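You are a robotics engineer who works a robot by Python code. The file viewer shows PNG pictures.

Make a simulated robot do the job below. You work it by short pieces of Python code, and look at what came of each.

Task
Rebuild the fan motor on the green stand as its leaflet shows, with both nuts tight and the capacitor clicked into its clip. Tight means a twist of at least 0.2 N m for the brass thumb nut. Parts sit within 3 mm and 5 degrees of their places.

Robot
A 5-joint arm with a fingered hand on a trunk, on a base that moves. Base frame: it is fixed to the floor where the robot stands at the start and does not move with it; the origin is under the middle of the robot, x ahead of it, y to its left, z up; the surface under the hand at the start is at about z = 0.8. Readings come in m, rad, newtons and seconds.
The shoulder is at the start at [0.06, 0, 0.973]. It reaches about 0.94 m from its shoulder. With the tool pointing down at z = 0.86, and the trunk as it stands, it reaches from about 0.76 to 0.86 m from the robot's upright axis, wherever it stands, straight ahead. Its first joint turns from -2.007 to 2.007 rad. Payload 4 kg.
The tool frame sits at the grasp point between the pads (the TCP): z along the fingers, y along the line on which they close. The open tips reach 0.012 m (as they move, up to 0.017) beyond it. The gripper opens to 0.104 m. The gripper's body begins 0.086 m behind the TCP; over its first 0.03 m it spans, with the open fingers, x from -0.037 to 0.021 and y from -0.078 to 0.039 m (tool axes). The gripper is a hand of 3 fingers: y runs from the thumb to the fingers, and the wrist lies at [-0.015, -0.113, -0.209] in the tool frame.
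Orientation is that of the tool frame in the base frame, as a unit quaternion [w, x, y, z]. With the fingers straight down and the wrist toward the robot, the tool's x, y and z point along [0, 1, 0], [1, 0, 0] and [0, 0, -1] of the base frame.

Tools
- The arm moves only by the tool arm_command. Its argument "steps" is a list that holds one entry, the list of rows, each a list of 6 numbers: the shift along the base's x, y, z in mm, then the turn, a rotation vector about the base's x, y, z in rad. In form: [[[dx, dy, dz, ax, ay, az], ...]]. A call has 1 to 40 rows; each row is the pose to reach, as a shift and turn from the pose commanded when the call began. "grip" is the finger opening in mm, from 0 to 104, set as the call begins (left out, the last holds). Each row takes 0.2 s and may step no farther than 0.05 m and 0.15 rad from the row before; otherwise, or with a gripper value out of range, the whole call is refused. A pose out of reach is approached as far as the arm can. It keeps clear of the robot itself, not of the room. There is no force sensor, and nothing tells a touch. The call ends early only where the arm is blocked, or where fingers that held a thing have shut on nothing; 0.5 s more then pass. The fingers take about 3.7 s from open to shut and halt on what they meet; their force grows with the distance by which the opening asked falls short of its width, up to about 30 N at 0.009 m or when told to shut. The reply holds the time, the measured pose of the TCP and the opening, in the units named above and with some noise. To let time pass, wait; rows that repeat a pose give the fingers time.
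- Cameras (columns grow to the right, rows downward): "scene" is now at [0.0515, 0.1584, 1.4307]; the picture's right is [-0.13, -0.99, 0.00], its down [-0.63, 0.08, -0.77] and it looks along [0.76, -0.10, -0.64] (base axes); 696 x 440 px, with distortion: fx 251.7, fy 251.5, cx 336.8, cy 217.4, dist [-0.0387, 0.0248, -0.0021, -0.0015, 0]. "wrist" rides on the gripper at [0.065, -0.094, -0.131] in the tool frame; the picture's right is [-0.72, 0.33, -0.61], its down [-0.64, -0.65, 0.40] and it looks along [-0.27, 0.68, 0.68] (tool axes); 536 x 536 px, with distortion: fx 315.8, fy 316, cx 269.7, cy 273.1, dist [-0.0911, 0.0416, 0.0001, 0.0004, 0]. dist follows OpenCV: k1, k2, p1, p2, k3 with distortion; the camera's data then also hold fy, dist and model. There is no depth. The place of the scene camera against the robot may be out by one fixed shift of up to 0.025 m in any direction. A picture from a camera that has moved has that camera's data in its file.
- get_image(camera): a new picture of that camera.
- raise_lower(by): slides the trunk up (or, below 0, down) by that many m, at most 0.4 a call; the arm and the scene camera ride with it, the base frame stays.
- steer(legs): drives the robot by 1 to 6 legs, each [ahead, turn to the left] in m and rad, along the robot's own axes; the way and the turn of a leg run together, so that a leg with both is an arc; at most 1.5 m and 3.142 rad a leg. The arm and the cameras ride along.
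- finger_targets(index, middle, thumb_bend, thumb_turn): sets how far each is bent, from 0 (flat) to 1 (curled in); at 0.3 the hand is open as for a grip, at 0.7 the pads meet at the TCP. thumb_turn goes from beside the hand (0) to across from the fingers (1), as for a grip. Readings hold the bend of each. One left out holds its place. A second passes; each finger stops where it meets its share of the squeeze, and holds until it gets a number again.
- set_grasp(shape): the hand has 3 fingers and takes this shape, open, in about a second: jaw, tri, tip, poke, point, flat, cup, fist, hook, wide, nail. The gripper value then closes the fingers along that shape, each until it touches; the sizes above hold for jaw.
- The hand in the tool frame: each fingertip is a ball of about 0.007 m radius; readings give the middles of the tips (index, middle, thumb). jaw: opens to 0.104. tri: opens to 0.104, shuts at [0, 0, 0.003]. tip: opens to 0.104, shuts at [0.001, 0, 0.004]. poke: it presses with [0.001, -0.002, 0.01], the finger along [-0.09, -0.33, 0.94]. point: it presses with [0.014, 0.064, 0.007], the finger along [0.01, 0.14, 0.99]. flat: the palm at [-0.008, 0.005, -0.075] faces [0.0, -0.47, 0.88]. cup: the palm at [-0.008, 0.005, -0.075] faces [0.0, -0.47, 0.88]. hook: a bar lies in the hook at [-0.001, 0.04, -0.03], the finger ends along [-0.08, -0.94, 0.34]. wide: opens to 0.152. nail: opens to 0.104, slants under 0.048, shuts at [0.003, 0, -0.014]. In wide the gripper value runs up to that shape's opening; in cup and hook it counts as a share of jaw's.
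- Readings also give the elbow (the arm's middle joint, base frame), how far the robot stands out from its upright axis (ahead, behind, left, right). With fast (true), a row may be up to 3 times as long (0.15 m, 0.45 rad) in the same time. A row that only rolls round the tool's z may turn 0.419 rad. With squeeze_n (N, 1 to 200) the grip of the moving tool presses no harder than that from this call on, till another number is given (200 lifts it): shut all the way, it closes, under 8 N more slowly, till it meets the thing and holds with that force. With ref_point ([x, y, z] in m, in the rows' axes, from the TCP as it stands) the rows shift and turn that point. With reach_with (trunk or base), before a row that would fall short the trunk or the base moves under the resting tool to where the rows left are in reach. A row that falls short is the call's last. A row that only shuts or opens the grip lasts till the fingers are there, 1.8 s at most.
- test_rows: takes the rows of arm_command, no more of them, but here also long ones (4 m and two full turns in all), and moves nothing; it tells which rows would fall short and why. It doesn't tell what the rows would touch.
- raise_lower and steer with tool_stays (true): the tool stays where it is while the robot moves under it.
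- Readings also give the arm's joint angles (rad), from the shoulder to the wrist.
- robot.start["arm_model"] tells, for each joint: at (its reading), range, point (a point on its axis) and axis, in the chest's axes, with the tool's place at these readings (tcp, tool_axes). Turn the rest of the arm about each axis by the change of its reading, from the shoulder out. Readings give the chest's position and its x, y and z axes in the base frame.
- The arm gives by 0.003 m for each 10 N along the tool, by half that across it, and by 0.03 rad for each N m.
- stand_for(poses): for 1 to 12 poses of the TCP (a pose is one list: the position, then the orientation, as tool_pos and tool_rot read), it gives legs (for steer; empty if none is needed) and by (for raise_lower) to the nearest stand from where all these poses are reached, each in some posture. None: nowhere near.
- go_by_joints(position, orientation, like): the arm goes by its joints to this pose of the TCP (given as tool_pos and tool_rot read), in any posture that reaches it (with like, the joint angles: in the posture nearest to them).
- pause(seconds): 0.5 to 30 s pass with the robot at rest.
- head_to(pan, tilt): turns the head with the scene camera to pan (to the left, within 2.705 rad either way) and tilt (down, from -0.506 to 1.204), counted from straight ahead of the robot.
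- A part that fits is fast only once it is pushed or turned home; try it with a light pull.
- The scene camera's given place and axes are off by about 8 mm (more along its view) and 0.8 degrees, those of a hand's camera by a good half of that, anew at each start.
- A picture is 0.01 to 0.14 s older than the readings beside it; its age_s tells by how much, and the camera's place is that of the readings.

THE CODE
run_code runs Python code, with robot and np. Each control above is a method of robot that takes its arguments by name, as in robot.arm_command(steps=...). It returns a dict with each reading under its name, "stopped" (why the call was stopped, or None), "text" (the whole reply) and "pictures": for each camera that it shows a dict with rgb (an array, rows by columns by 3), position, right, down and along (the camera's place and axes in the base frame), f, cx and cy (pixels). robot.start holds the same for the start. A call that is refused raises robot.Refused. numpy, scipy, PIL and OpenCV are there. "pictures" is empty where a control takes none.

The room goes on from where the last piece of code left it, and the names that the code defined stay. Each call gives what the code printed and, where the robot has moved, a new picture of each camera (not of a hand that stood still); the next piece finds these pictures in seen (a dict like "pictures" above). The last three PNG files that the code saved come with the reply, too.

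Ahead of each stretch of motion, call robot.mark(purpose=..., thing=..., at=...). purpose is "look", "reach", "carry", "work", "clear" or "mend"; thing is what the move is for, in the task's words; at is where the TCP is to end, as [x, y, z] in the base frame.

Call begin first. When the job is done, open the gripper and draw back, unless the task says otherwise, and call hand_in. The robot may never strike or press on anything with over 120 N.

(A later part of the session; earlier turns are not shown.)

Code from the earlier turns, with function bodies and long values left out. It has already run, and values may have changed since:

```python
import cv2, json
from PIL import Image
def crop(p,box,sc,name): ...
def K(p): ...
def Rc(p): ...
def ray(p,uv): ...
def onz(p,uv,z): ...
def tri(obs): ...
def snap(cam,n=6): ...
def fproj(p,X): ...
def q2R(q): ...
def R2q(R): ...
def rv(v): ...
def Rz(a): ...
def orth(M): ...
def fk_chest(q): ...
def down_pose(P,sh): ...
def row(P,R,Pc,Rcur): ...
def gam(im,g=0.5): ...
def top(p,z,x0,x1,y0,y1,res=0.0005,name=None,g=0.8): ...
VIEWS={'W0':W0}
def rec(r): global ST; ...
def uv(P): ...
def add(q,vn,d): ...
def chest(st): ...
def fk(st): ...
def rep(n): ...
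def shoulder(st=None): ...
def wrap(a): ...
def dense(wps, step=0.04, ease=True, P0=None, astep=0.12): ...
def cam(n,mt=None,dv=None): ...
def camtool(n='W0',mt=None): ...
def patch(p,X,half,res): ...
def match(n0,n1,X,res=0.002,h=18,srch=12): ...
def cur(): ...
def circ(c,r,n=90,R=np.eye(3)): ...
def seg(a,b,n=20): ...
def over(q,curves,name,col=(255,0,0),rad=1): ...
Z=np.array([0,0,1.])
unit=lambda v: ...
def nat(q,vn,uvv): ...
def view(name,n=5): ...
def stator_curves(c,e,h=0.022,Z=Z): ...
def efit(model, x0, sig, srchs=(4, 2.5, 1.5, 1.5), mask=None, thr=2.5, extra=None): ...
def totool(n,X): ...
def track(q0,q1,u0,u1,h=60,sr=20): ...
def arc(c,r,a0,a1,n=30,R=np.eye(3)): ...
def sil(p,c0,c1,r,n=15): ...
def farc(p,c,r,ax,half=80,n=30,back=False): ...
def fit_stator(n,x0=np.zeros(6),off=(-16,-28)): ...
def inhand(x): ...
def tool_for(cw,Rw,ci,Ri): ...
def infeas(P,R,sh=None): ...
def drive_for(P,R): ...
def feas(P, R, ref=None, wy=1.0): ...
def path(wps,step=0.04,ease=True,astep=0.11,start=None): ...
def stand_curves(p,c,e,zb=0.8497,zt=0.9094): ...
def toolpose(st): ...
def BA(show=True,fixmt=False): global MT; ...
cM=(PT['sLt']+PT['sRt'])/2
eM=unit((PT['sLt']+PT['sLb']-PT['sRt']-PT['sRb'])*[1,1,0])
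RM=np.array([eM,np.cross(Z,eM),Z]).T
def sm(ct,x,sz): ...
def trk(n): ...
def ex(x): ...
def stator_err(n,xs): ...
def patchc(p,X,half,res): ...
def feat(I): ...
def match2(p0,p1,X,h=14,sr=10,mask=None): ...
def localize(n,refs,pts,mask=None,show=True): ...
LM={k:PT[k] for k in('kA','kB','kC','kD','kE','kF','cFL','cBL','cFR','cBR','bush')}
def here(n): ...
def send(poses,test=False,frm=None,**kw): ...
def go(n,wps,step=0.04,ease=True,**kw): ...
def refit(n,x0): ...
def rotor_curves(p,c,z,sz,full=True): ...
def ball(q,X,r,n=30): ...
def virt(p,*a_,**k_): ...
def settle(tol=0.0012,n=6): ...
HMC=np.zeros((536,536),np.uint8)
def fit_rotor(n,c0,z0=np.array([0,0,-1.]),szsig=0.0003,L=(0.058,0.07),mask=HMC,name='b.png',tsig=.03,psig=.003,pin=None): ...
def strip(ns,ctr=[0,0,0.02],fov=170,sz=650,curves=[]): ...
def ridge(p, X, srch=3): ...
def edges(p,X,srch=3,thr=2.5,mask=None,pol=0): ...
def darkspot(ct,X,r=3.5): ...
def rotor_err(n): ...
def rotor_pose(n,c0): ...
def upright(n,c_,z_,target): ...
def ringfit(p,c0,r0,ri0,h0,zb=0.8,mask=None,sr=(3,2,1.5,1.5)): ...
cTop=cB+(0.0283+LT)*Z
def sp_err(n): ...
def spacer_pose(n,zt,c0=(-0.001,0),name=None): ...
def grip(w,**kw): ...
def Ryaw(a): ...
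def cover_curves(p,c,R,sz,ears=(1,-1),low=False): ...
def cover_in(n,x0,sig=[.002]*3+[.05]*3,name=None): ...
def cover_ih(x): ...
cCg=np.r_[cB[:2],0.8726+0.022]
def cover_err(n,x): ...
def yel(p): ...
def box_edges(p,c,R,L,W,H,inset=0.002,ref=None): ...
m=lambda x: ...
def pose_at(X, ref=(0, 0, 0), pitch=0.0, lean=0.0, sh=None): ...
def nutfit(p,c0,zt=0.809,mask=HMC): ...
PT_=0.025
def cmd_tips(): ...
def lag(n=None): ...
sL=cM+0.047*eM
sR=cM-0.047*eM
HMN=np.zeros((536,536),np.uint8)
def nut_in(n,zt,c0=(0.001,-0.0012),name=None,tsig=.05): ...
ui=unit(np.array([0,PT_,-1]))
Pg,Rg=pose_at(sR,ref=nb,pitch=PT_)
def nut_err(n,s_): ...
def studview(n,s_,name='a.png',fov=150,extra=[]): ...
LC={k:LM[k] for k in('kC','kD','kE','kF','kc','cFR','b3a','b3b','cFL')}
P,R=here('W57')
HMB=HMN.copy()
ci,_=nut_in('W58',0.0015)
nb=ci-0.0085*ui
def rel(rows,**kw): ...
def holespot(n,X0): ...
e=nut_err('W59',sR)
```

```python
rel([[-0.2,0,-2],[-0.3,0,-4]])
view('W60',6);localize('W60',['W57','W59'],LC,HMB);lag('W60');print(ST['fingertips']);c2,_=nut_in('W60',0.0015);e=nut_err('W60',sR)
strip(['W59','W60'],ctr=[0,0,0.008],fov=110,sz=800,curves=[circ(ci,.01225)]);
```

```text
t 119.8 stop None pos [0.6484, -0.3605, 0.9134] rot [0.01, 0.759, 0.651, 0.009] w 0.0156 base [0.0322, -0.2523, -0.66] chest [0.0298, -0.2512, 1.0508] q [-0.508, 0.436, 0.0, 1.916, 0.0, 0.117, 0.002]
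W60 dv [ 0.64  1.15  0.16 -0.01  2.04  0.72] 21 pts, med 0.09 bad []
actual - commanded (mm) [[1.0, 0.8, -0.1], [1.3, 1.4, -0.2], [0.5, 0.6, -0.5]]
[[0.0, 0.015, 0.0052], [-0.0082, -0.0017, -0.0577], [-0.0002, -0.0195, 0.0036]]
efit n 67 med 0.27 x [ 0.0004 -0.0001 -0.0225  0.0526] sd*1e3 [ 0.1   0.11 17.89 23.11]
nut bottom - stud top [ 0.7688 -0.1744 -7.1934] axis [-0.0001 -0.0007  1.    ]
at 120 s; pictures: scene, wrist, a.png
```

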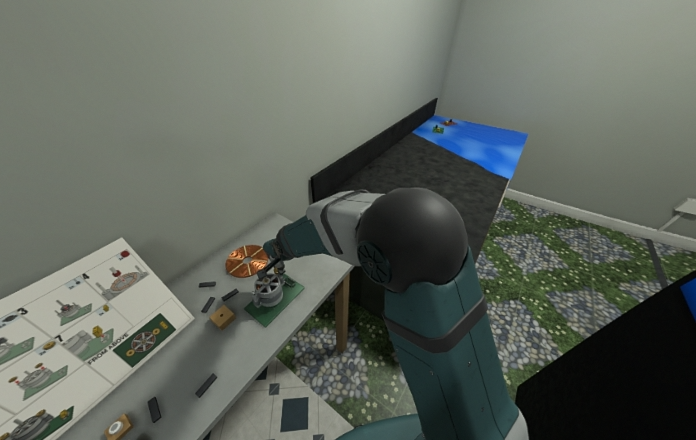

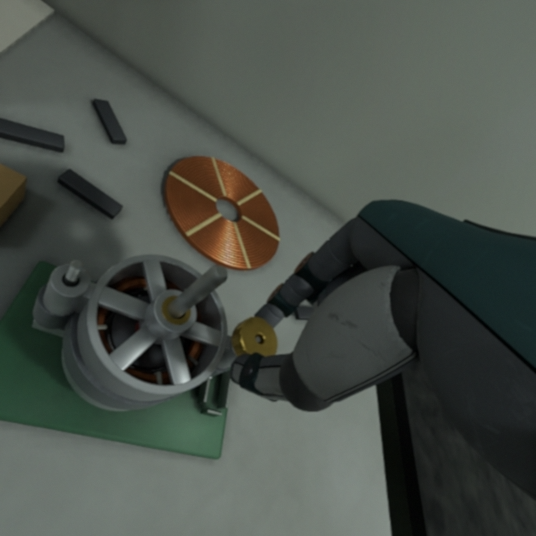

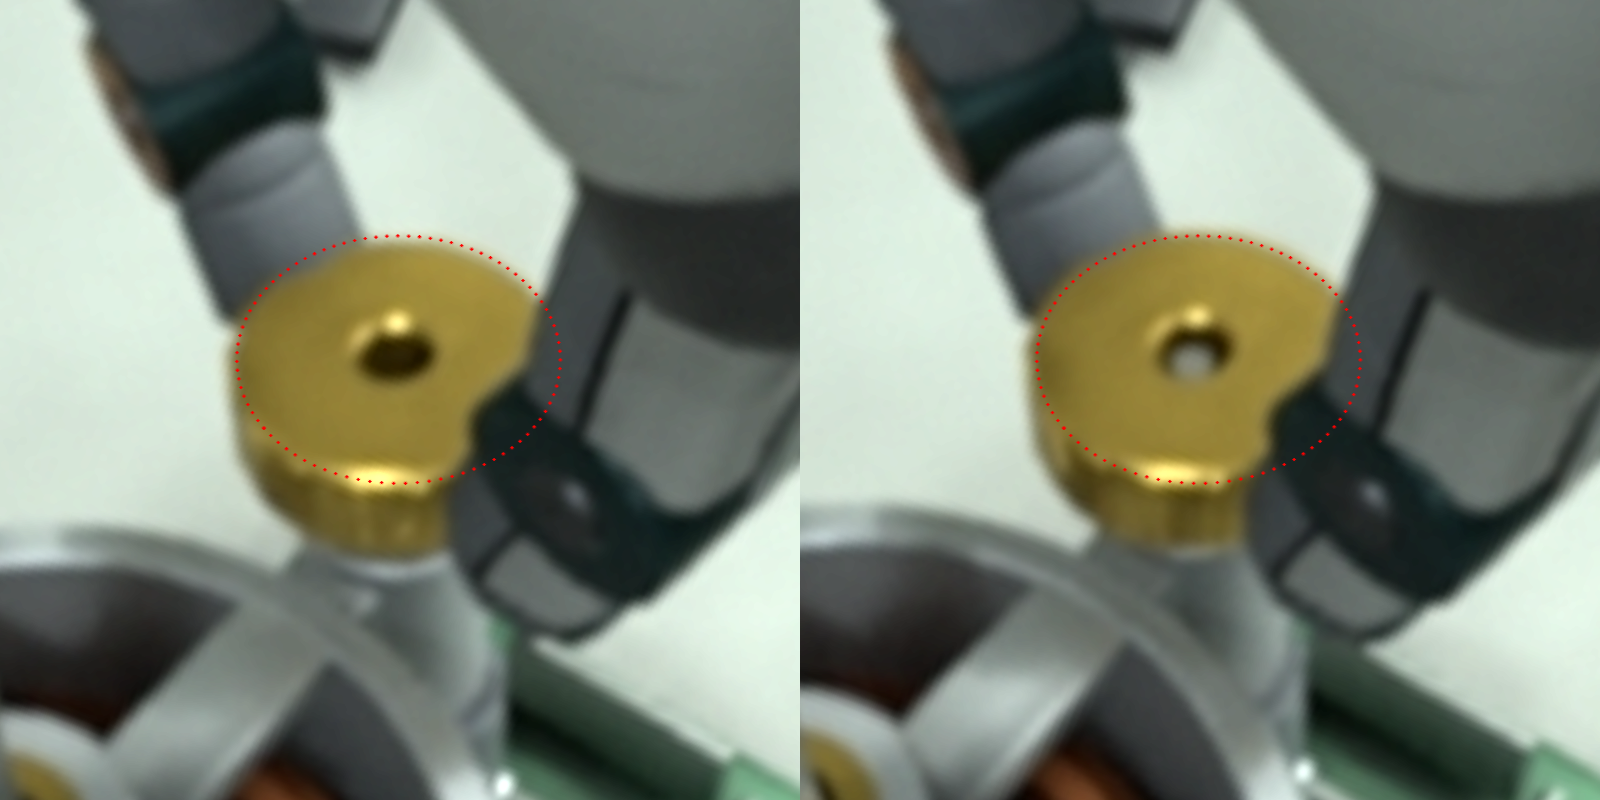

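```python
REF=np.array([0.0003,-0.0012,0.004])
P,R=here('W60');X0=P+R@REF;print(X0-sR)
robot.mark(purpose='work',thing='brass thumb nut',at=[sR[0],sR[1],0.906])
pp=[pose_at(X0+np.array([-0.0003,0,-0.0012])*min(1,t*2),ref=REF,pitch=PT_,lean=-0.55*t) for t in np.linspace(0,1,9)[1:]]
print([round(np.degrees(np.arctan2(R_[1,1],R_[0,1])),1) for _,R_ in pp])
f=feas(*here('W60'));send(pp,test=True,frm=f);send(pp,frm=f)
view('W61',6);localize('W61',['W57','W60','W44'],LC,HMB);lag('W61');print(ST['fingertips'])
def nutview(n,s_,zt,name='a.png'):
    c=np.r_[s_[:2],zt];return studview(n,s_,name,extra=[circ(c,.01225),circ(c-.0085*Z,.01225)])
nutview('W61',sR,0.912);
```

```text
[ 0.0001 -0.0003 -0.0012]
[np.float64(-14.1), np.float64(-19.4), np.float64(-24.5), np.float64(-29.3), np.float64(-33.8), np.float64(-37.9), np.float64(-41.6), np.float64(-45.0)]
every row is in reach
fingertips at the last pose, as now bent (base frame): [[0.658, -0.371, 0.907], [0.617, -0.387, 0.956], [0.633, -0.347, 0.908]]
t 121.7 stop None pos [0.6451, -0.361, 0.9118] rot [-0.093, 0.888, 0.373, 0.252] w 0.0152 base [0.0322, -0.2523, -0.66] chest [0.03, -0.2515, 1.0507] q [-0.469, 0.407, 0.0, 2.112, 0.0, -0.215, 0.77]
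  err [-1.4948 -0.3022  0.5191] [-0.0057  0.0033  0.0036] bend [0.62, 1.0, 0.63, 1.0]
W61 dv [0.91 0.41 0.3  0.42 5.7  0.77] 15 pts, med 0.19 bad ['b3b', 'sp01']
actual - commanded (mm) [[0.5, 1.1, 0.9], [-0.2, 1.0, 0.6], [0.1, 1.3, 0.5]]
[[0.0, 0.015, 0.0052], [-0.0099, -0.0027, -0.0586], [-0.0002, -0.0195, 0.0036]]
at 122 s; pictures: scene, wrist, a.png
```

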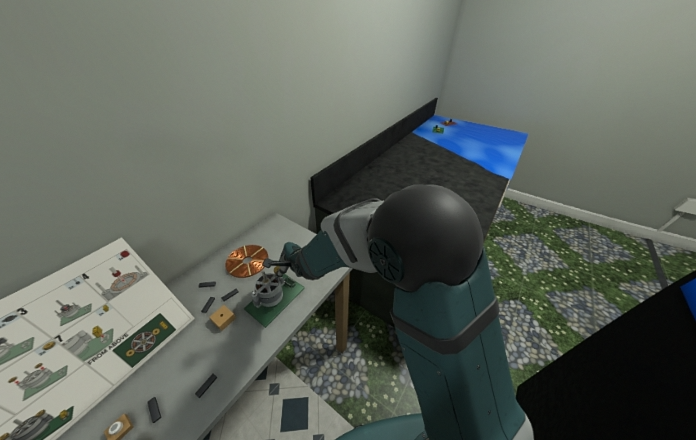

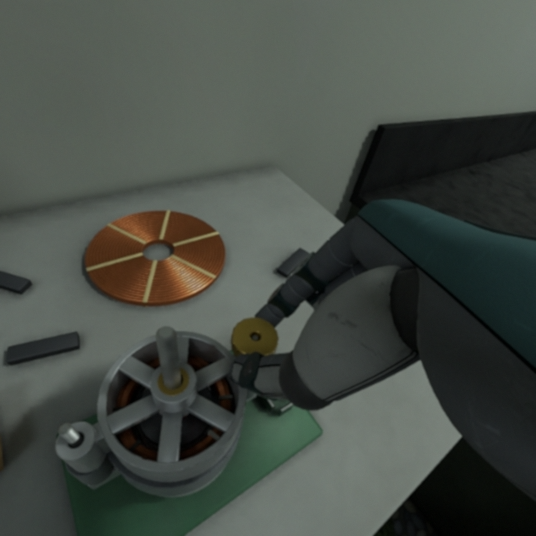

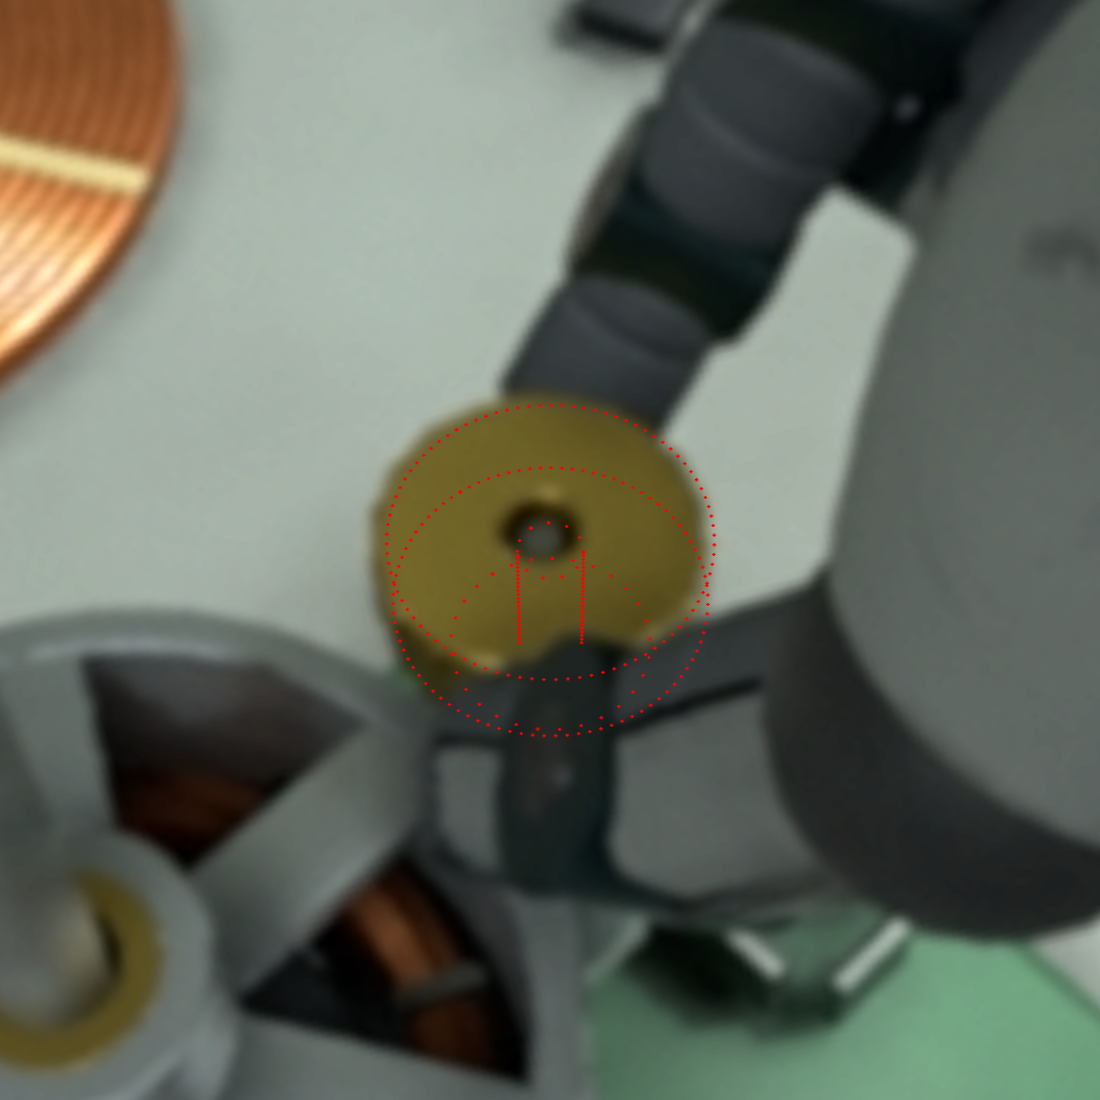

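```python
grip(36)
IDX=np.array([0.0001,0.032,0.004])
pp=[]
for t in np.linspace(0,1,8)[1:]:
    pp.append(pose_at(np.r_[sR[:2],0.9075],ref=REF+np.array([0,0.0105*t**2,0]),pitch=PT_,lean=-0.55*(1-t)))
f=feas(*here('W61'));send(pp,frm=f,grip=50)
HMO=np.zeros((536,536),np.uint8)
cv2.fillPoly(HMO,[np.array([(212,390),(222,370),(285,360),(296,330),(258,320),(256,295),(300,235),(370,190),(536,215),(536,536),(480,500),(415,395),(315,432),(265,428),(220,415)])],1)
view('W62',6);localize('W62',['W57','W60'],LC,HMO);lag('W62');print(ST['fingertips'])
def nut_h(n,s_,z0,mask=HMO,name='a.png'):
    p=cam(n);py=yel(p)
    def m(x):
        c=np.r_[s_[:2]+x[:2],x[2]];u_=unit(np.array([x[3],x[4],1]))
        return [(py,farc(p,c,.0123,u_,95,40,True)),(py,farc(p,c-.0083*u_,.0123,u_,80,36))]+[(py,k) for k in sil(p,c-.001*u_,c-.0075*u_,.0126,6)]
    x=efit(m,[0,0,z0,0,0],[.00005,.00005,.005,.02,.02],srchs=(6,4,2.5,2),mask=mask,thr=8)
    a=virt(p,fproj(p,s_)[0],110,900,gain=1.7);over(a,[k for _,k in m(x)]+[circ(s_,.0018,10)],name);print('nut top',round(x[2],4));return x[2]
zt=nut_h('W62',sR,0.912)
```

```text
t 123.0 stop None pos [0.644, -0.3616, 0.9114] rot [-0.094, 0.889, 0.373, 0.25] w 0.0364 base [0.0322, -0.2523, -0.66] chest [0.0301, -0.2513, 1.0507] q [-0.469, 0.408, 0.0, 2.115, 0.0, -0.216, 0.771]
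   [[0.0, 0.0258, 0.0046], [-0.0076, -0.0036, -0.0484], [0.0002, -0.0266, 0.0032]] [0.55, 0.94, 0.56, 1.0]
t 124.9 stop None pos [0.6375, -0.3589, 0.9095] rot [0.011, 0.758, 0.653, 0.009] w 0.0483 base [0.0322, -0.2523, -0.66] chest [0.0301, -0.2513, 1.0507] q [-0.51, 0.417, 0.0, 1.96, 0.0, 0.091, 0.0]
  err [-0.8838 -1.0037 -2.2855] [-0.0007 -0.0029 -0.0007] bend [0.5, 0.93, 0.52, 1.0]
W62 dv [ 0.87  1.66  0.53  0.37  1.4  -0.64] 21 pts, med 0.19 bad ['sp40', 'sp41', 'sp50']
actual - commanded (mm) [[-0.1, 1.3, -1.3], [0.8, 2.4, -0.1], [0.7, 1.3, -0.4]]
[[-0.0004, 0.0317, 0.0045], [-0.0085, -0.0039, -0.0475], [-0.0001, -0.0317, 0.0029]]
efit n 58 med 0.22 x [ 0.0006  0.0001  0.9123 -0.0435 -0.0109] sd*1e3 [ 0.28  0.26  0.44 19.75 17.41]
nut top 0.9123
at 125 s; pictures: scene, wrist, a.png
```

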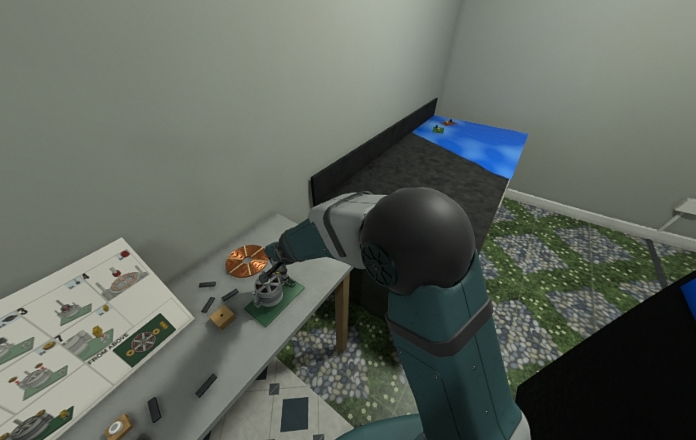

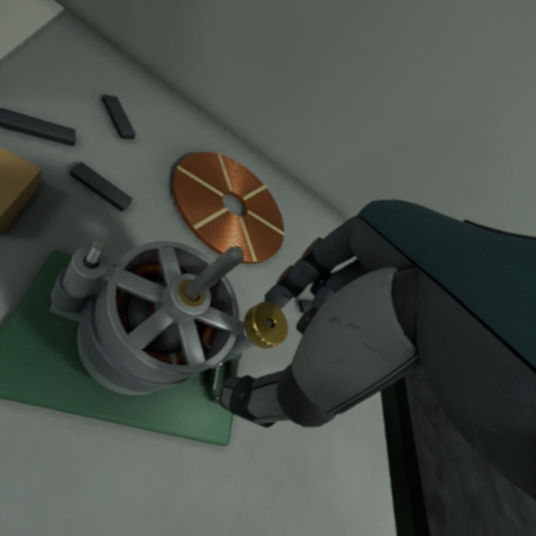

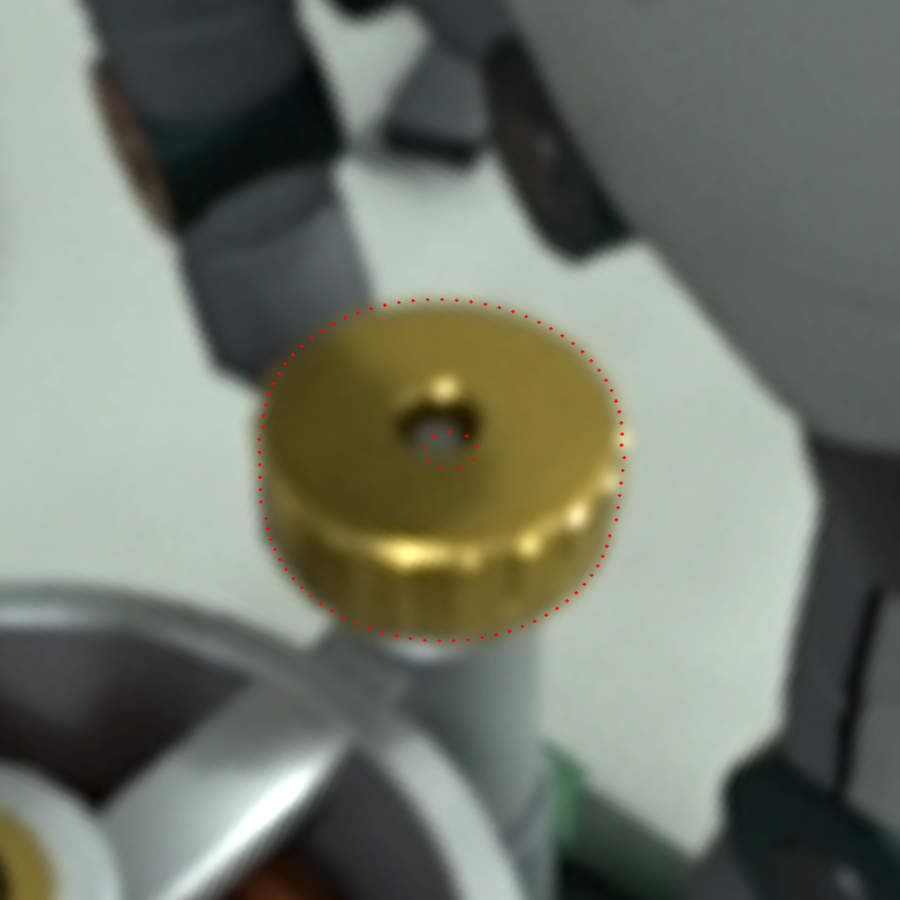

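```python
IDX=np.array([-0.0001,0.0317,0.0042])
def orbit(s_,a0,turns,z0,z1,rho=0.018,per=16,sh=None):
    n=int(round(turns*per));o=[]
    for i in range(1,n+1):
        a_=a0-2*np.pi*i/per;o.append(pose_at(np.r_[s_[:2]+rho*np.array([np.cos(a_),np.sin(a_)]),z0+(z1-z0)*i/n],ref=IDX,pitch=PT_))
    return o
def idx_rel(n,s_):
    P,R=here(n);d=P+R@IDX-s_;print('index r,ang,z',np.hypot(*d[:2]),np.degrees(np.arctan2(d[1],d[0])),d[2]+s_[2]);return np.arctan2(d[1],d[0])
sR2=sR+[0.0004,0.0002,0]
a0=idx_rel('W62',sR2)
send(orbit(sR2,a0,1,0.9072,0.9055),frm=feas(*here('W62')))
view('W63',6);localize('W63',['W62'],LC,HMO);lag('W63');print(ST['fingertips']);idx_rel('W63',sR2)
zt=nut_h('W63',sR2,0.910)
```

```text
index r,ang,z 0.021923482366709386 -8.689639733822258 0.9061534925557841
t 128.5 stop None pos [0.6326, -0.3574, 0.9082] rot [0.008, 0.76, 0.65, 0.009] w 0.0512 base [0.0323, -0.2523, -0.66] chest [0.0301, -0.2514, 1.0507] q [-0.51, 0.408, 0.0, 1.976, 0.0, 0.086, 0.005]
  err [-1.7285 -1.0211 -0.8887] [ 0.0031 -0.0007 -0.0067] bend [0.5, 0.93, 0.5, 1.0]
W63 dv [ 1.18  0.83  0.22 -0.25  1.41  0.65] 21 pts, med 0.16 bad ['sp41']
actual - commanded (mm) [[0.2, 1.5, -1.4], [-0.0, 2.0, -1.3], [-0.6, 0.5, -0.6]]
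[[0.0003, 0.0333, 0.0038], [-0.0075, -0.0041, -0.047], [-0.001, -0.0332, 0.0024]]
index r,ang,z 0.017485539695162162 -10.185339911945004 0.9047990918823877
efit n 51 med 0.31 x [ 0.0003  0.0001  0.9125 -0.0192  0.0033] sd*1e3 [ 0.19  0.12  0.3  25.06 16.87]
nut top 0.9125
at 129 s; pictures: scene, wrist, a.png
```

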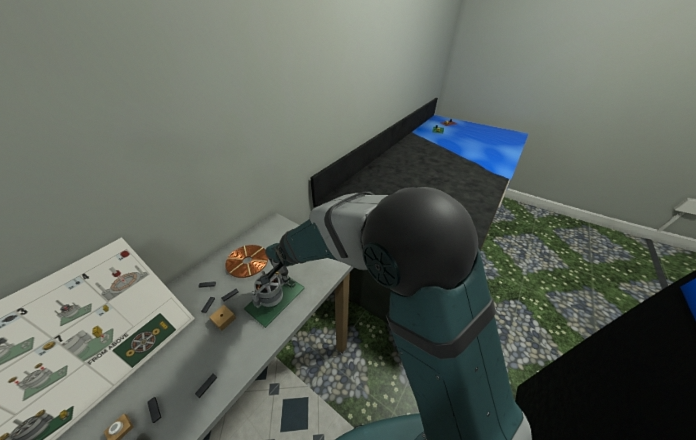

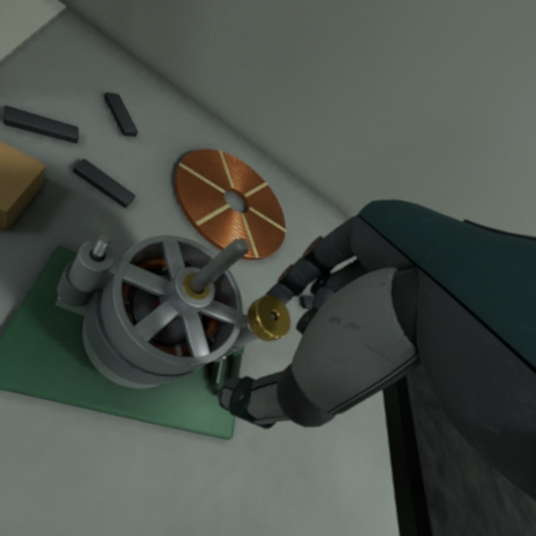

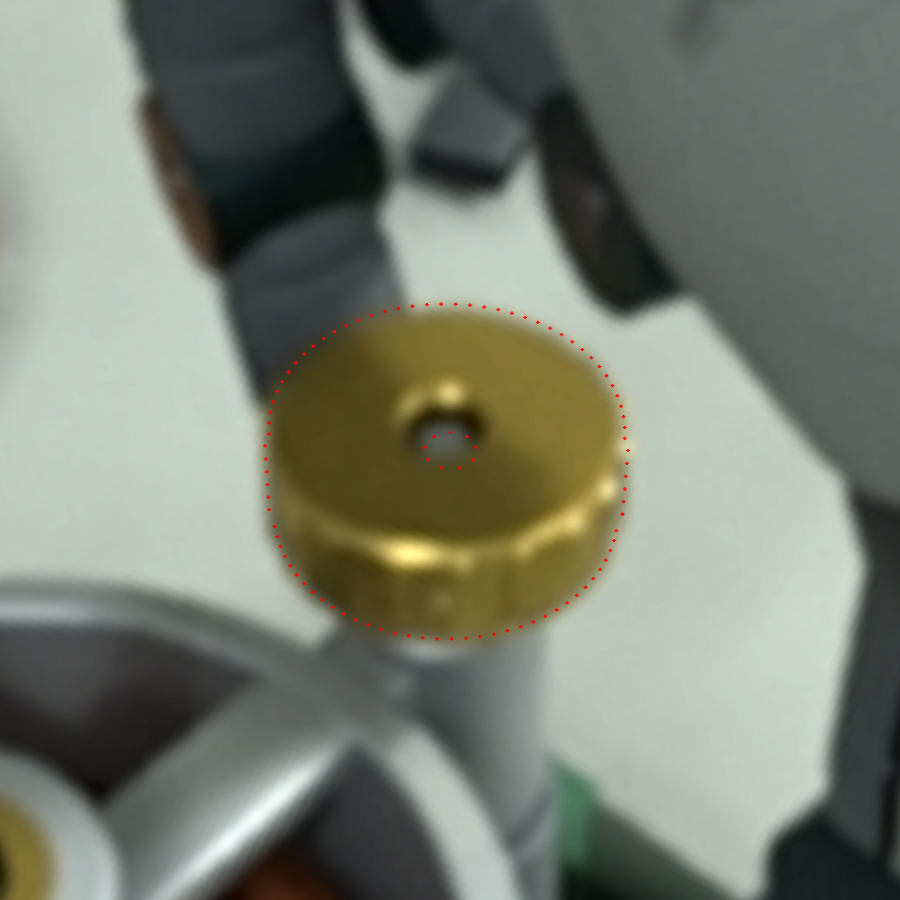

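```python
def unwrap(n,s_,zt):
    p=cam(n);A=np.radians(np.arange(60,240,0.15));rows=[]
    prof=[(r_,0) for r_ in np.arange(.009,.0126,.0001)]+[(.0126,-d) for d in np.arange(0,.0085,.0001)]
    X=np.array([np.stack([s_[0]+r_*np.cos(A),s_[1]+r_*np.sin(A),np.full(len(A),zt+d)],1) for r_,d in prof])
    u_=fproj(p,X.reshape(-1,3)).reshape(*X.shape[:2],2).astype(np.float32)
    return np.clip(cv2.remap(p['rgb'],u_[...,0],u_[...,1],cv2.INTER_CUBIC)*2.,0,255).astype(np.uint8)
ims=[unwrap('W62',sR2,.9123),unwrap('W63',sR2,.9123)]
a0=idx_rel('W63',sR2);f=feas(*here('W63'))
for i in range(4):
    pp=orbit(sR2,a0-np.radians(4*i),1/90,0.9075,0.9075,rho=0.016,per=90)
    send(pp,frm=f);f=pp[-1];n='W64_%d'%i;view(n,6);localize(n,['W62'],LC,HMO);print(ST['fingertips'][0]);idx_rel(n,sR2);ims.append(unwrap(n,sR2,.9123))
zt=nut_h(n,sR2,0.912)
Image.fromarray(np.vstack(ims)).save('b.png')
```

```text
index r,ang,z 0.017485539695162162 -10.185339911945004 0.9047990918823877
t 129.2 stop None pos [0.6318, -0.3581, 0.912] rot [0.01, 0.76, 0.65, 0.009] w 0.0514 base [0.0322, -0.2523, -0.66] chest [0.0303, -0.2513, 1.0507] q [-0.508, 0.4, 0.0, 1.981, 0.0, 0.089, 0.002]
  err [-0.653  -0.6534  0.1089] [ 0.0009 -0.0011 -0.004 ] bend [0.49, 0.93, 0.51, 1.0]
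W64_0 dv [0.82 0.79 0.13 0.15 0.99 0.21] 21 pts, med 0.16 bad ['sp10', 'sp40', 'sp41', 'sp50']
[0.0003, 0.0333, 0.0038]
index r,ang,z 0.016141140597442198 -13.978389805011828 0.9077384147294223
t 129.6 stop None pos [0.6319, -0.3585, 0.9119] rot [0.01, 0.76, 0.65, 0.009] w 0.0511 base [0.0322, -0.2523, -0.66] chest [0.0302, -0.2513, 1.0507] q [-0.506, 0.4, 0.0, 1.981, 0.0, 0.089, 0.002]
  err [-0.4014 -0.343   0.054 ] [ 0.0009 -0.0011 -0.0032] bend [0.5, 0.93, 0.51, 1.0]
W64_1 dv [ 0.95  1.09  0.11 -0.05  1.46  1.  ] 21 pts, med 0.11 bad ['sp41']
[0.0003, 0.0333, 0.0038]
index r,ang,z 0.01632338930975306 -15.338693748808332 0.9076482917754293
t 130.1 stop None pos [0.6305, -0.3608, 0.9125] rot [0.011, 0.76, 0.65, 0.009] w 0.0507 base [0.0323, -0.2523, -0.66] chest [0.0302, -0.2513, 1.0507] q [-0.503, 0.4, 0.0, 1.979, 0.0, 0.089, 0.0]
  err [-0.5188 -1.4549  0.7272] [-0.0007 -0.0028 -0.0024] bend [0.5, 0.93, 0.51, 1.0]
W64_2 dv [ 1.36  1.47 -0.68 -0.3   3.19  1.33] 20 pts, med 0.12 bad ['sp41']
[0.0003, 0.0333, 0.0038]
index r,ang,z 0.01678493868281446 -21.16130315751838 0.9075356992786057
t 130.8 stop None pos [0.6301, -0.3624, 0.9117] rot [0.012, 0.76, 0.649, 0.007] w 0.05 base [0.0323, -0.2523, -0.66] chest [0.0303, -0.2513, 1.0507] q [-0.501, 0.398, 0.0, 1.981, 0.0, 0.091, -0.002]
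  err [-0.782  -1.8502  0.3079] [-0.0026 -0.0007 -0.0014] bend [0.5, 0.93, 0.51, 1.0]
W64_3 dv [1.44 1.46 0.52 0.06 1.32 1.12] 20 pts, med 0.16 bad ['sp41']
[0.0003, 0.0318, 0.0036]
index r,ang,z 0.016766941896154897 -26.459905067857946 0.9083180998711465
efit n 58 med 0.27 x [ 0.0003  0.0001  0.9125 -0.0152  0.0146] sd*1e3 [ 0.22  0.12  0.33 23.63 19.04]
nut top 0.9125
at 131 s; pictures: scene, wrist, a.png, b.png
```

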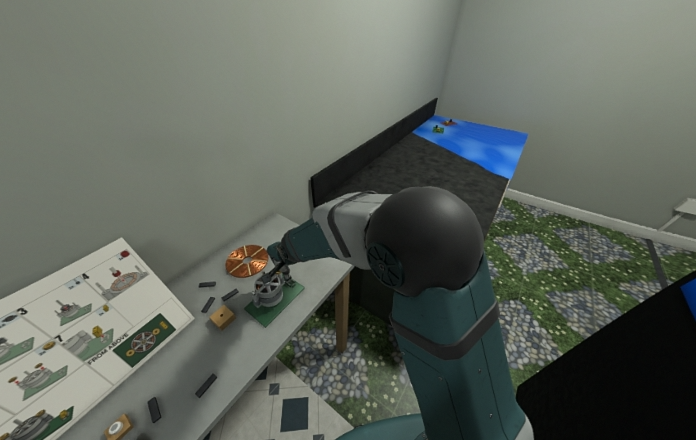

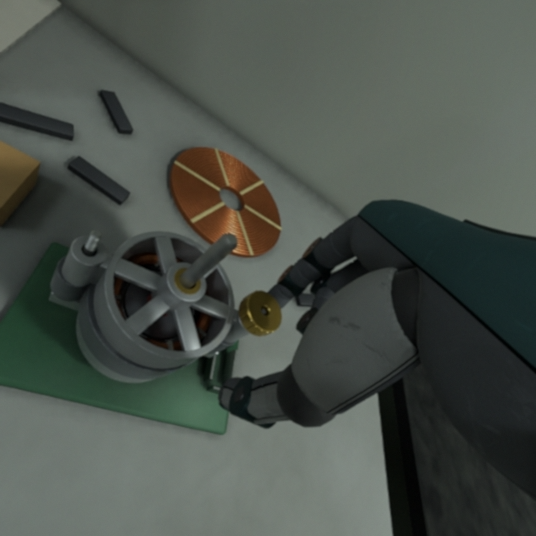

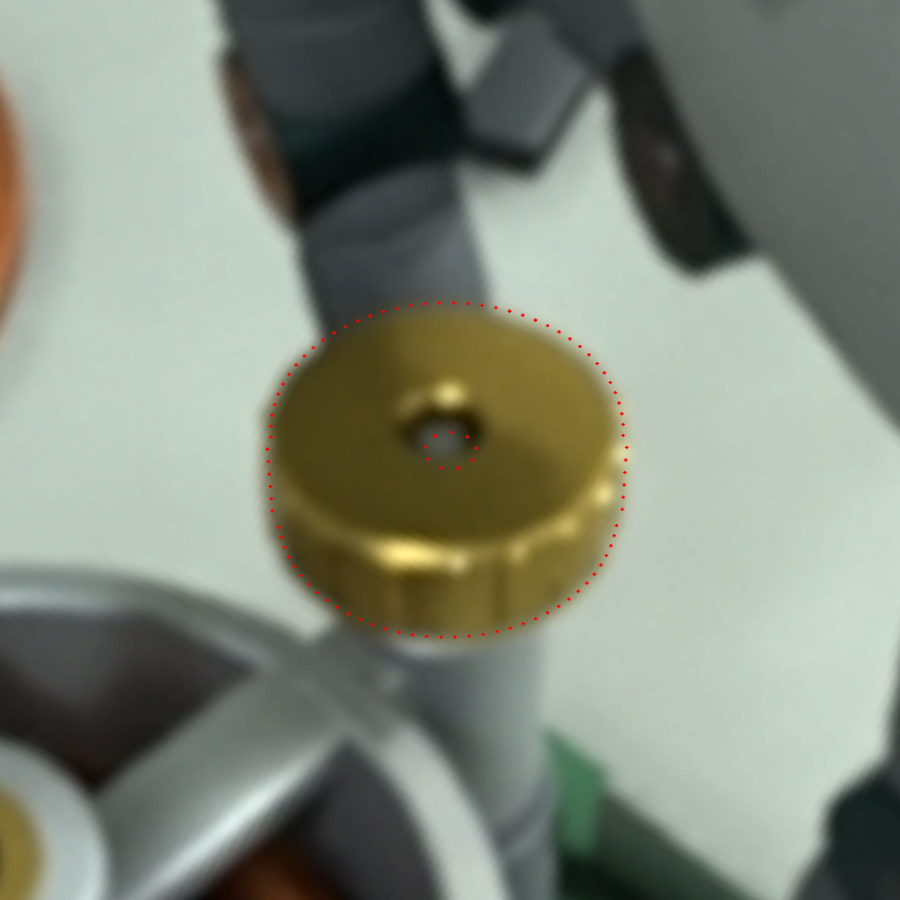

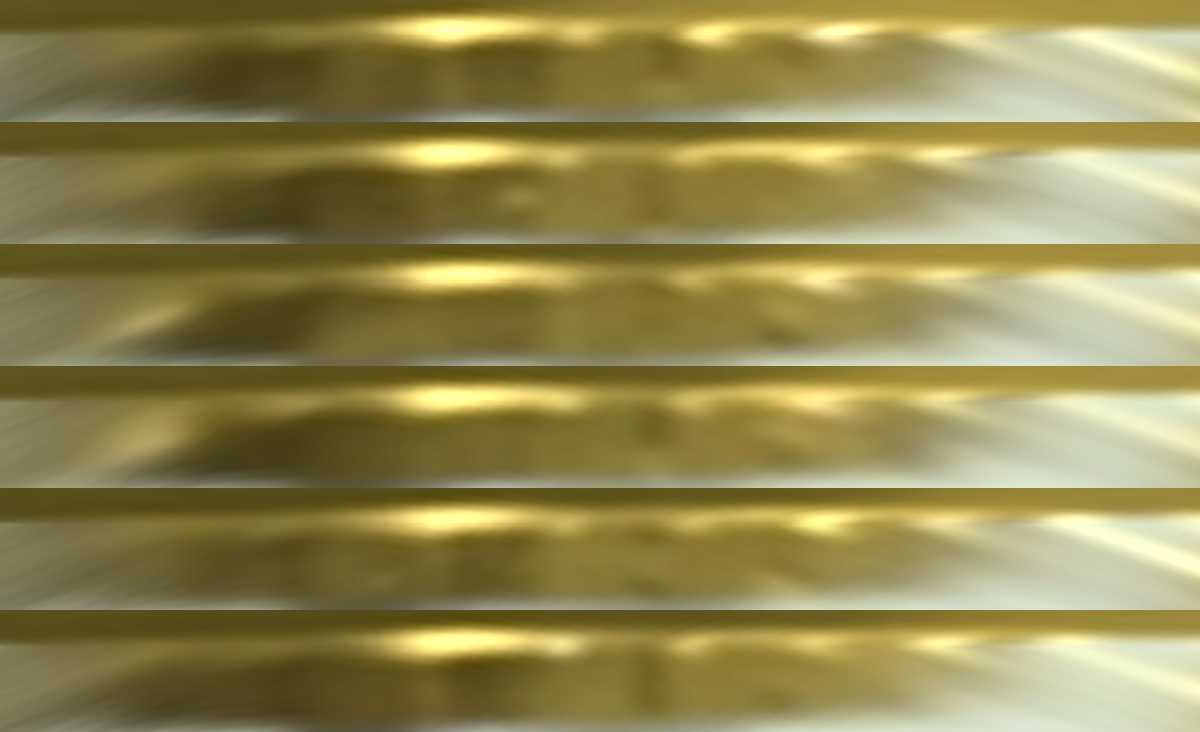

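```python
import inspect
p=view('W70',5)
Image.fromarray(p['rgb'].astype(np.uint8)).resize((1072,1072),Image.LANCZOS).save('w70.png')
s=robot.get_image(camera='scene')['pictures']['scene']
Image.fromarray(s['rgb']).resize((1392,880),Image.LANCZOS).save('s70.png')
localize('W70',['W57','W60','W62'],LC,mask=HMO)
nutview('W70',sR2,0.9124,'n70.png')
import os;print(os.getcwd(),sorted(os.listdir('.'))[:200])
print(robot.start['text'])
```

```text
W70 dv [ 1.44  1.48  0.53 -0.21  1.2   0.93] 20 pts, med 0.16 bad ['sp41']
/workdir/runs/start0 ['.link', '.mark', '.new', '.shown', 'W8.png', 'W9.png', 'a.png', 'b.png', 'c.png', 'n70.png', 'now.json', 'pics', 'printed.txt', 's70.png', 'w70.png']
t: 0.0
tool_pos: [0.5642, 0.0095, 1.0187]
tool_rot: [0.002, 0.708, 0.706, -0.002]
width: 0.1036
shape: jaw
bend: [0.3, 0.3, 0.3, 0.97]
fingertips: [[0.006, 0.0582, 0.0033], [-0.0109, 0.0592, 0.0035], [0.0001, -0.0596, 0.0018]]
joint angles: [0.012, 0.019, 0.0, 1.892, 0.0, 0.585, -0.01]
elbow: [0.1032, -0.0012, 1.3135]
trunk travel left (down, up): [-0.486, 0.504]
robot x, y, heading: [-0.0038, 0.0001, 0.004]
stands out: [0.64, 0.286, 0.326, 0.326]
chest position: [0.0005, 0.0002, 0.9747]
chest axes: [[1.0, 0.0, 0.0], [0.0, 1.0, -0.0001], [0.0, 0.0001, 1.0]]
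head pan, tilt: [-0.129, 0.693]
at 131 s; pictures: w70.png, s70.png, n70.png
```

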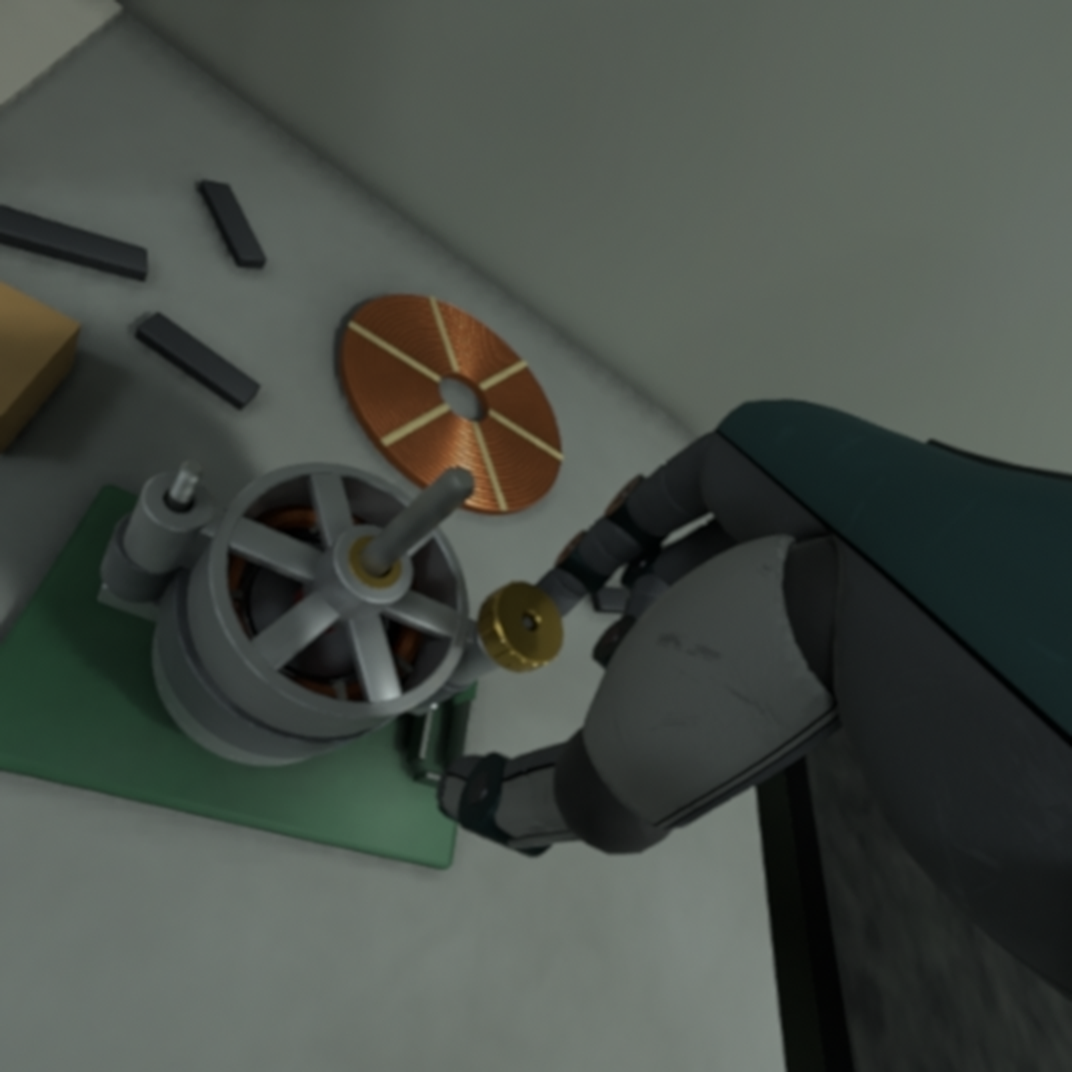

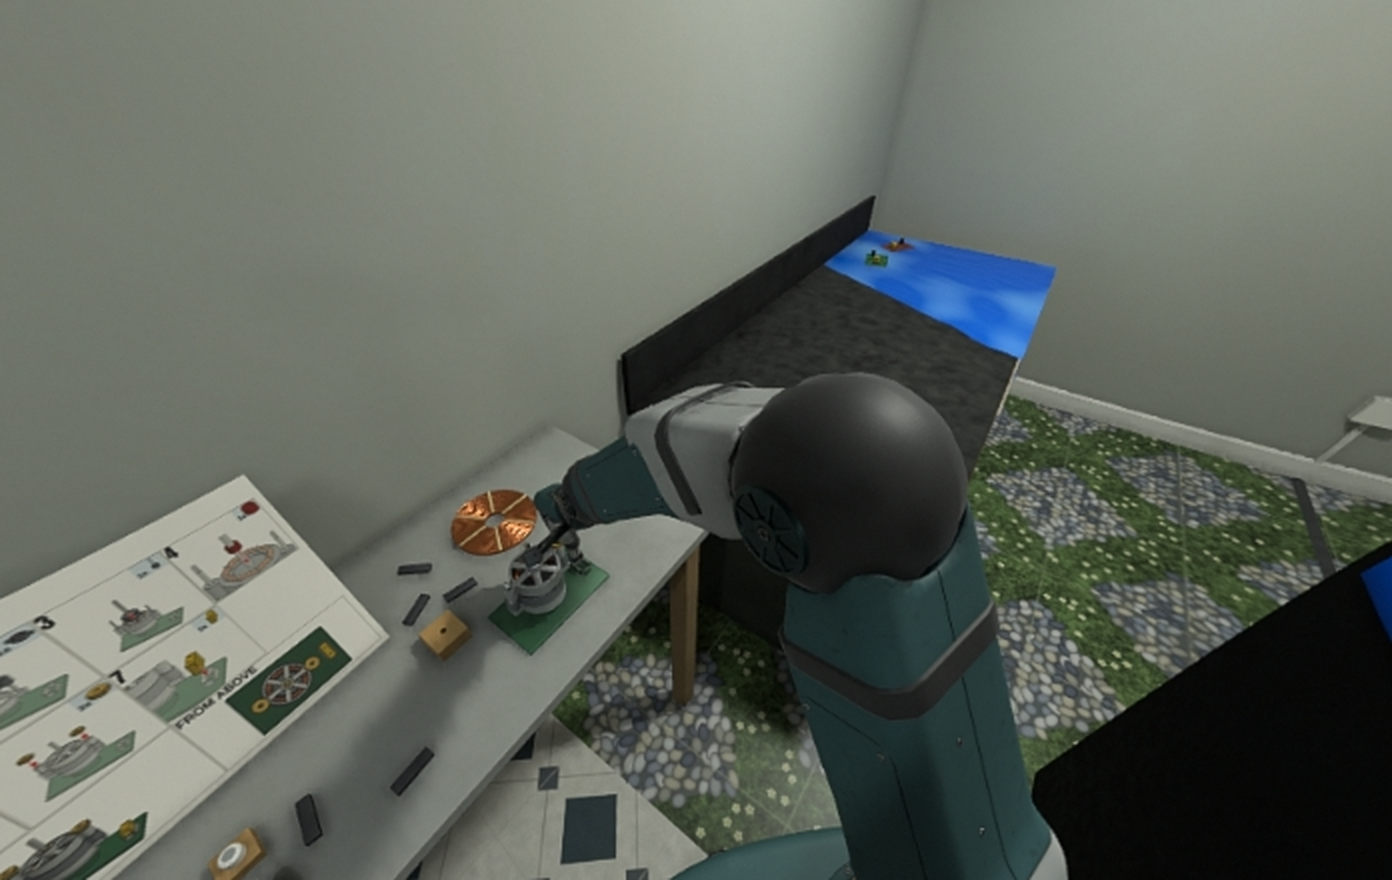

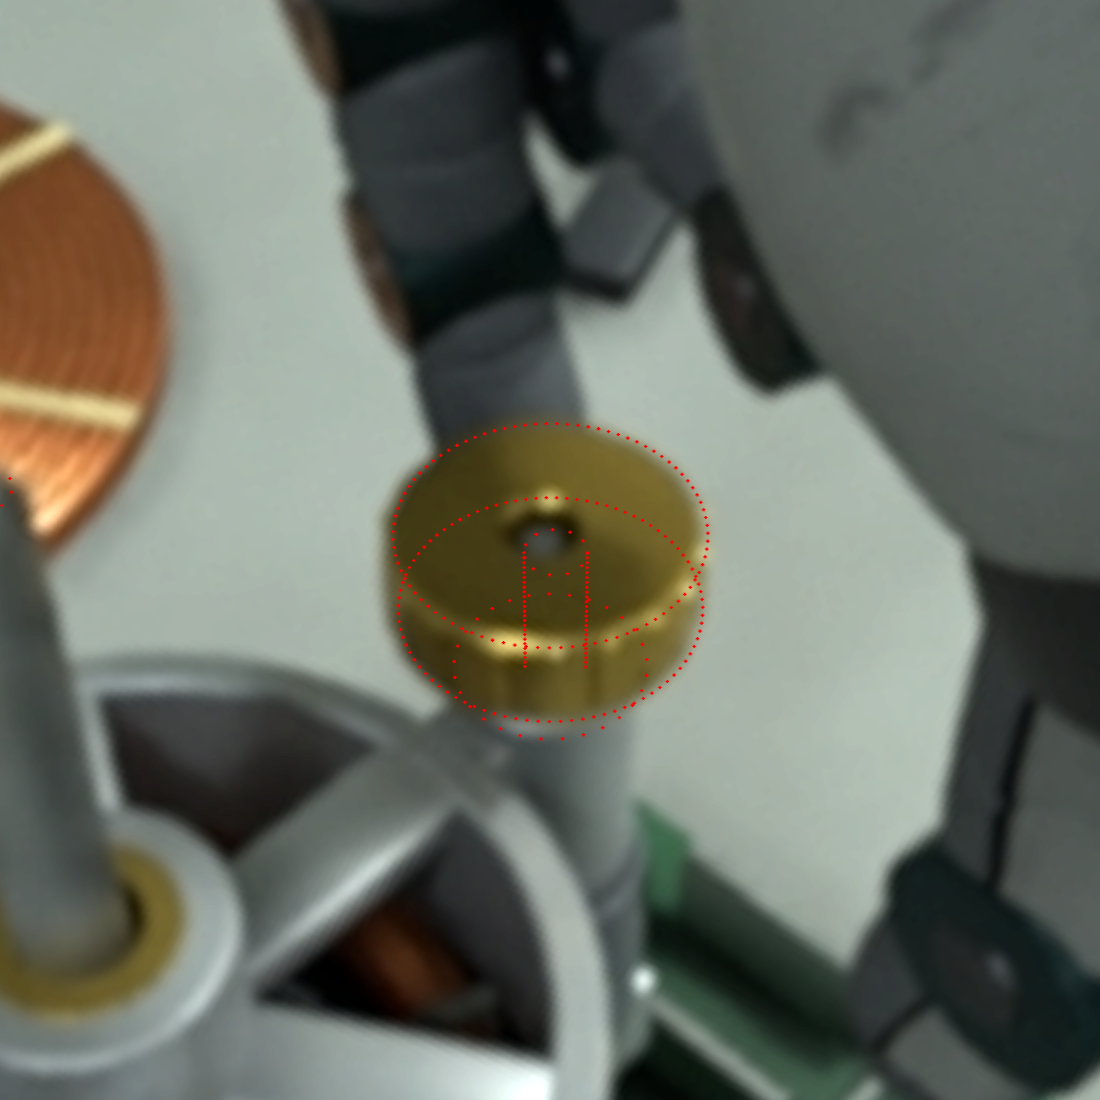

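```python
IDX2=np.array([0.0003,0.0342,0.0038])
def tip_pose(s_,a_,rho,z): return pose_at(np.r_[s_[:2]+rho*np.array([np.cos(a_),np.sin(a_)]),z],ref=IDX2,pitch=PT_)
def crank(s_,a0,turns,z0,z1,rho=0.0098,per=16):
    n=int(round(turns*per));return [tip_pose(s_,a0-2*np.pi*i/per,rho,z0+(z1-z0)*i/n) for i in range(1,n+1)]
def tip_rel(n,s_):
    P,R=here(n);d=P+R@(np.array(VIEWS[n]['st']['fingertips'][0])+[0,.0012,0])-s_;print('index r,ang,z',np.hypot(*d[:2]).round(4),np.degrees(np.arctan2(d[1],d[0])).round(1),(d[2]+s_[2]).round(4));return np.arctan2(d[1],d[0])
a0=tip_rel('W70',sR2)
U0=unwrap('W70',sR2,0.9124)
ps=[tip_pose(sR2,a0,.020,.914),tip_pose(sR2,a0,.017,.920),tip_pose(sR2,a0,.011,.921),tip_pose(sR2,a0,.0098,.918),tip_pose(sR2,a0,.0098,.9152)]+crank(sR2,a0,1,.9150,.9143)
robot.mark(purpose='work',thing='brass thumb nut',at=[float(v) for v in ps[-1][0]])
r=send(ps,frm=feas(*here('W70')))
view('W71');localize('W71',['W57','W60','W62'],LC,mask=HMO);tip_rel('W71',sR2);lag('W71');lag()
h=nut_h('W71',sR2,0.9118,name='n71.png')
Image.fromarray(np.vstack([U0,unwrap('W71',sR2,h)])).save('u71.png')
```

```text
index r,ang,z 0.0179 -24.0 0.909
t 135.5 stop None pos [0.623, -0.359, 0.9172] rot [0.012, 0.76, 0.65, 0.011] w 0.0595 base [0.0324, -0.2524, -0.66] chest [0.0318, -0.2511, 1.0511] q [-0.506, 0.367, 0.0, 2.012, 0.0, 0.084, 0.0]
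  err [ 0.5484 -1.2302 -0.2647] [-0.0007 -0.0073 -0.0021] bend [0.45, 0.93, 0.47, 1.0]
W71 dv [ 2.16  0.44  2.87 -1.87 -5.42 -0.19] 20 pts, med 0.22 bad ['sp21', 'sp41']
index r,ang,z 0.0174 -19.1 0.9174
actual - commanded (mm) [[9.9, 0.2, 2.6], [2.7, 1.0, 2.1], [1.8, -0.4, 2.4]]
actual - commanded (mm) [[7.8, -0.3, -0.5], [0.8, 0.4, -0.8], [-0.4, -0.9, -0.3]]
efit n 60 med 0.4 x [ 0.0001  0.0001  0.9119 -0.0251  0.0232] sd*1e3 [ 0.12  0.09  0.23 31.03 22.92]
nut top 0.9119
at 136 s; pictures: scene, wrist, n71.png, u71.png
```

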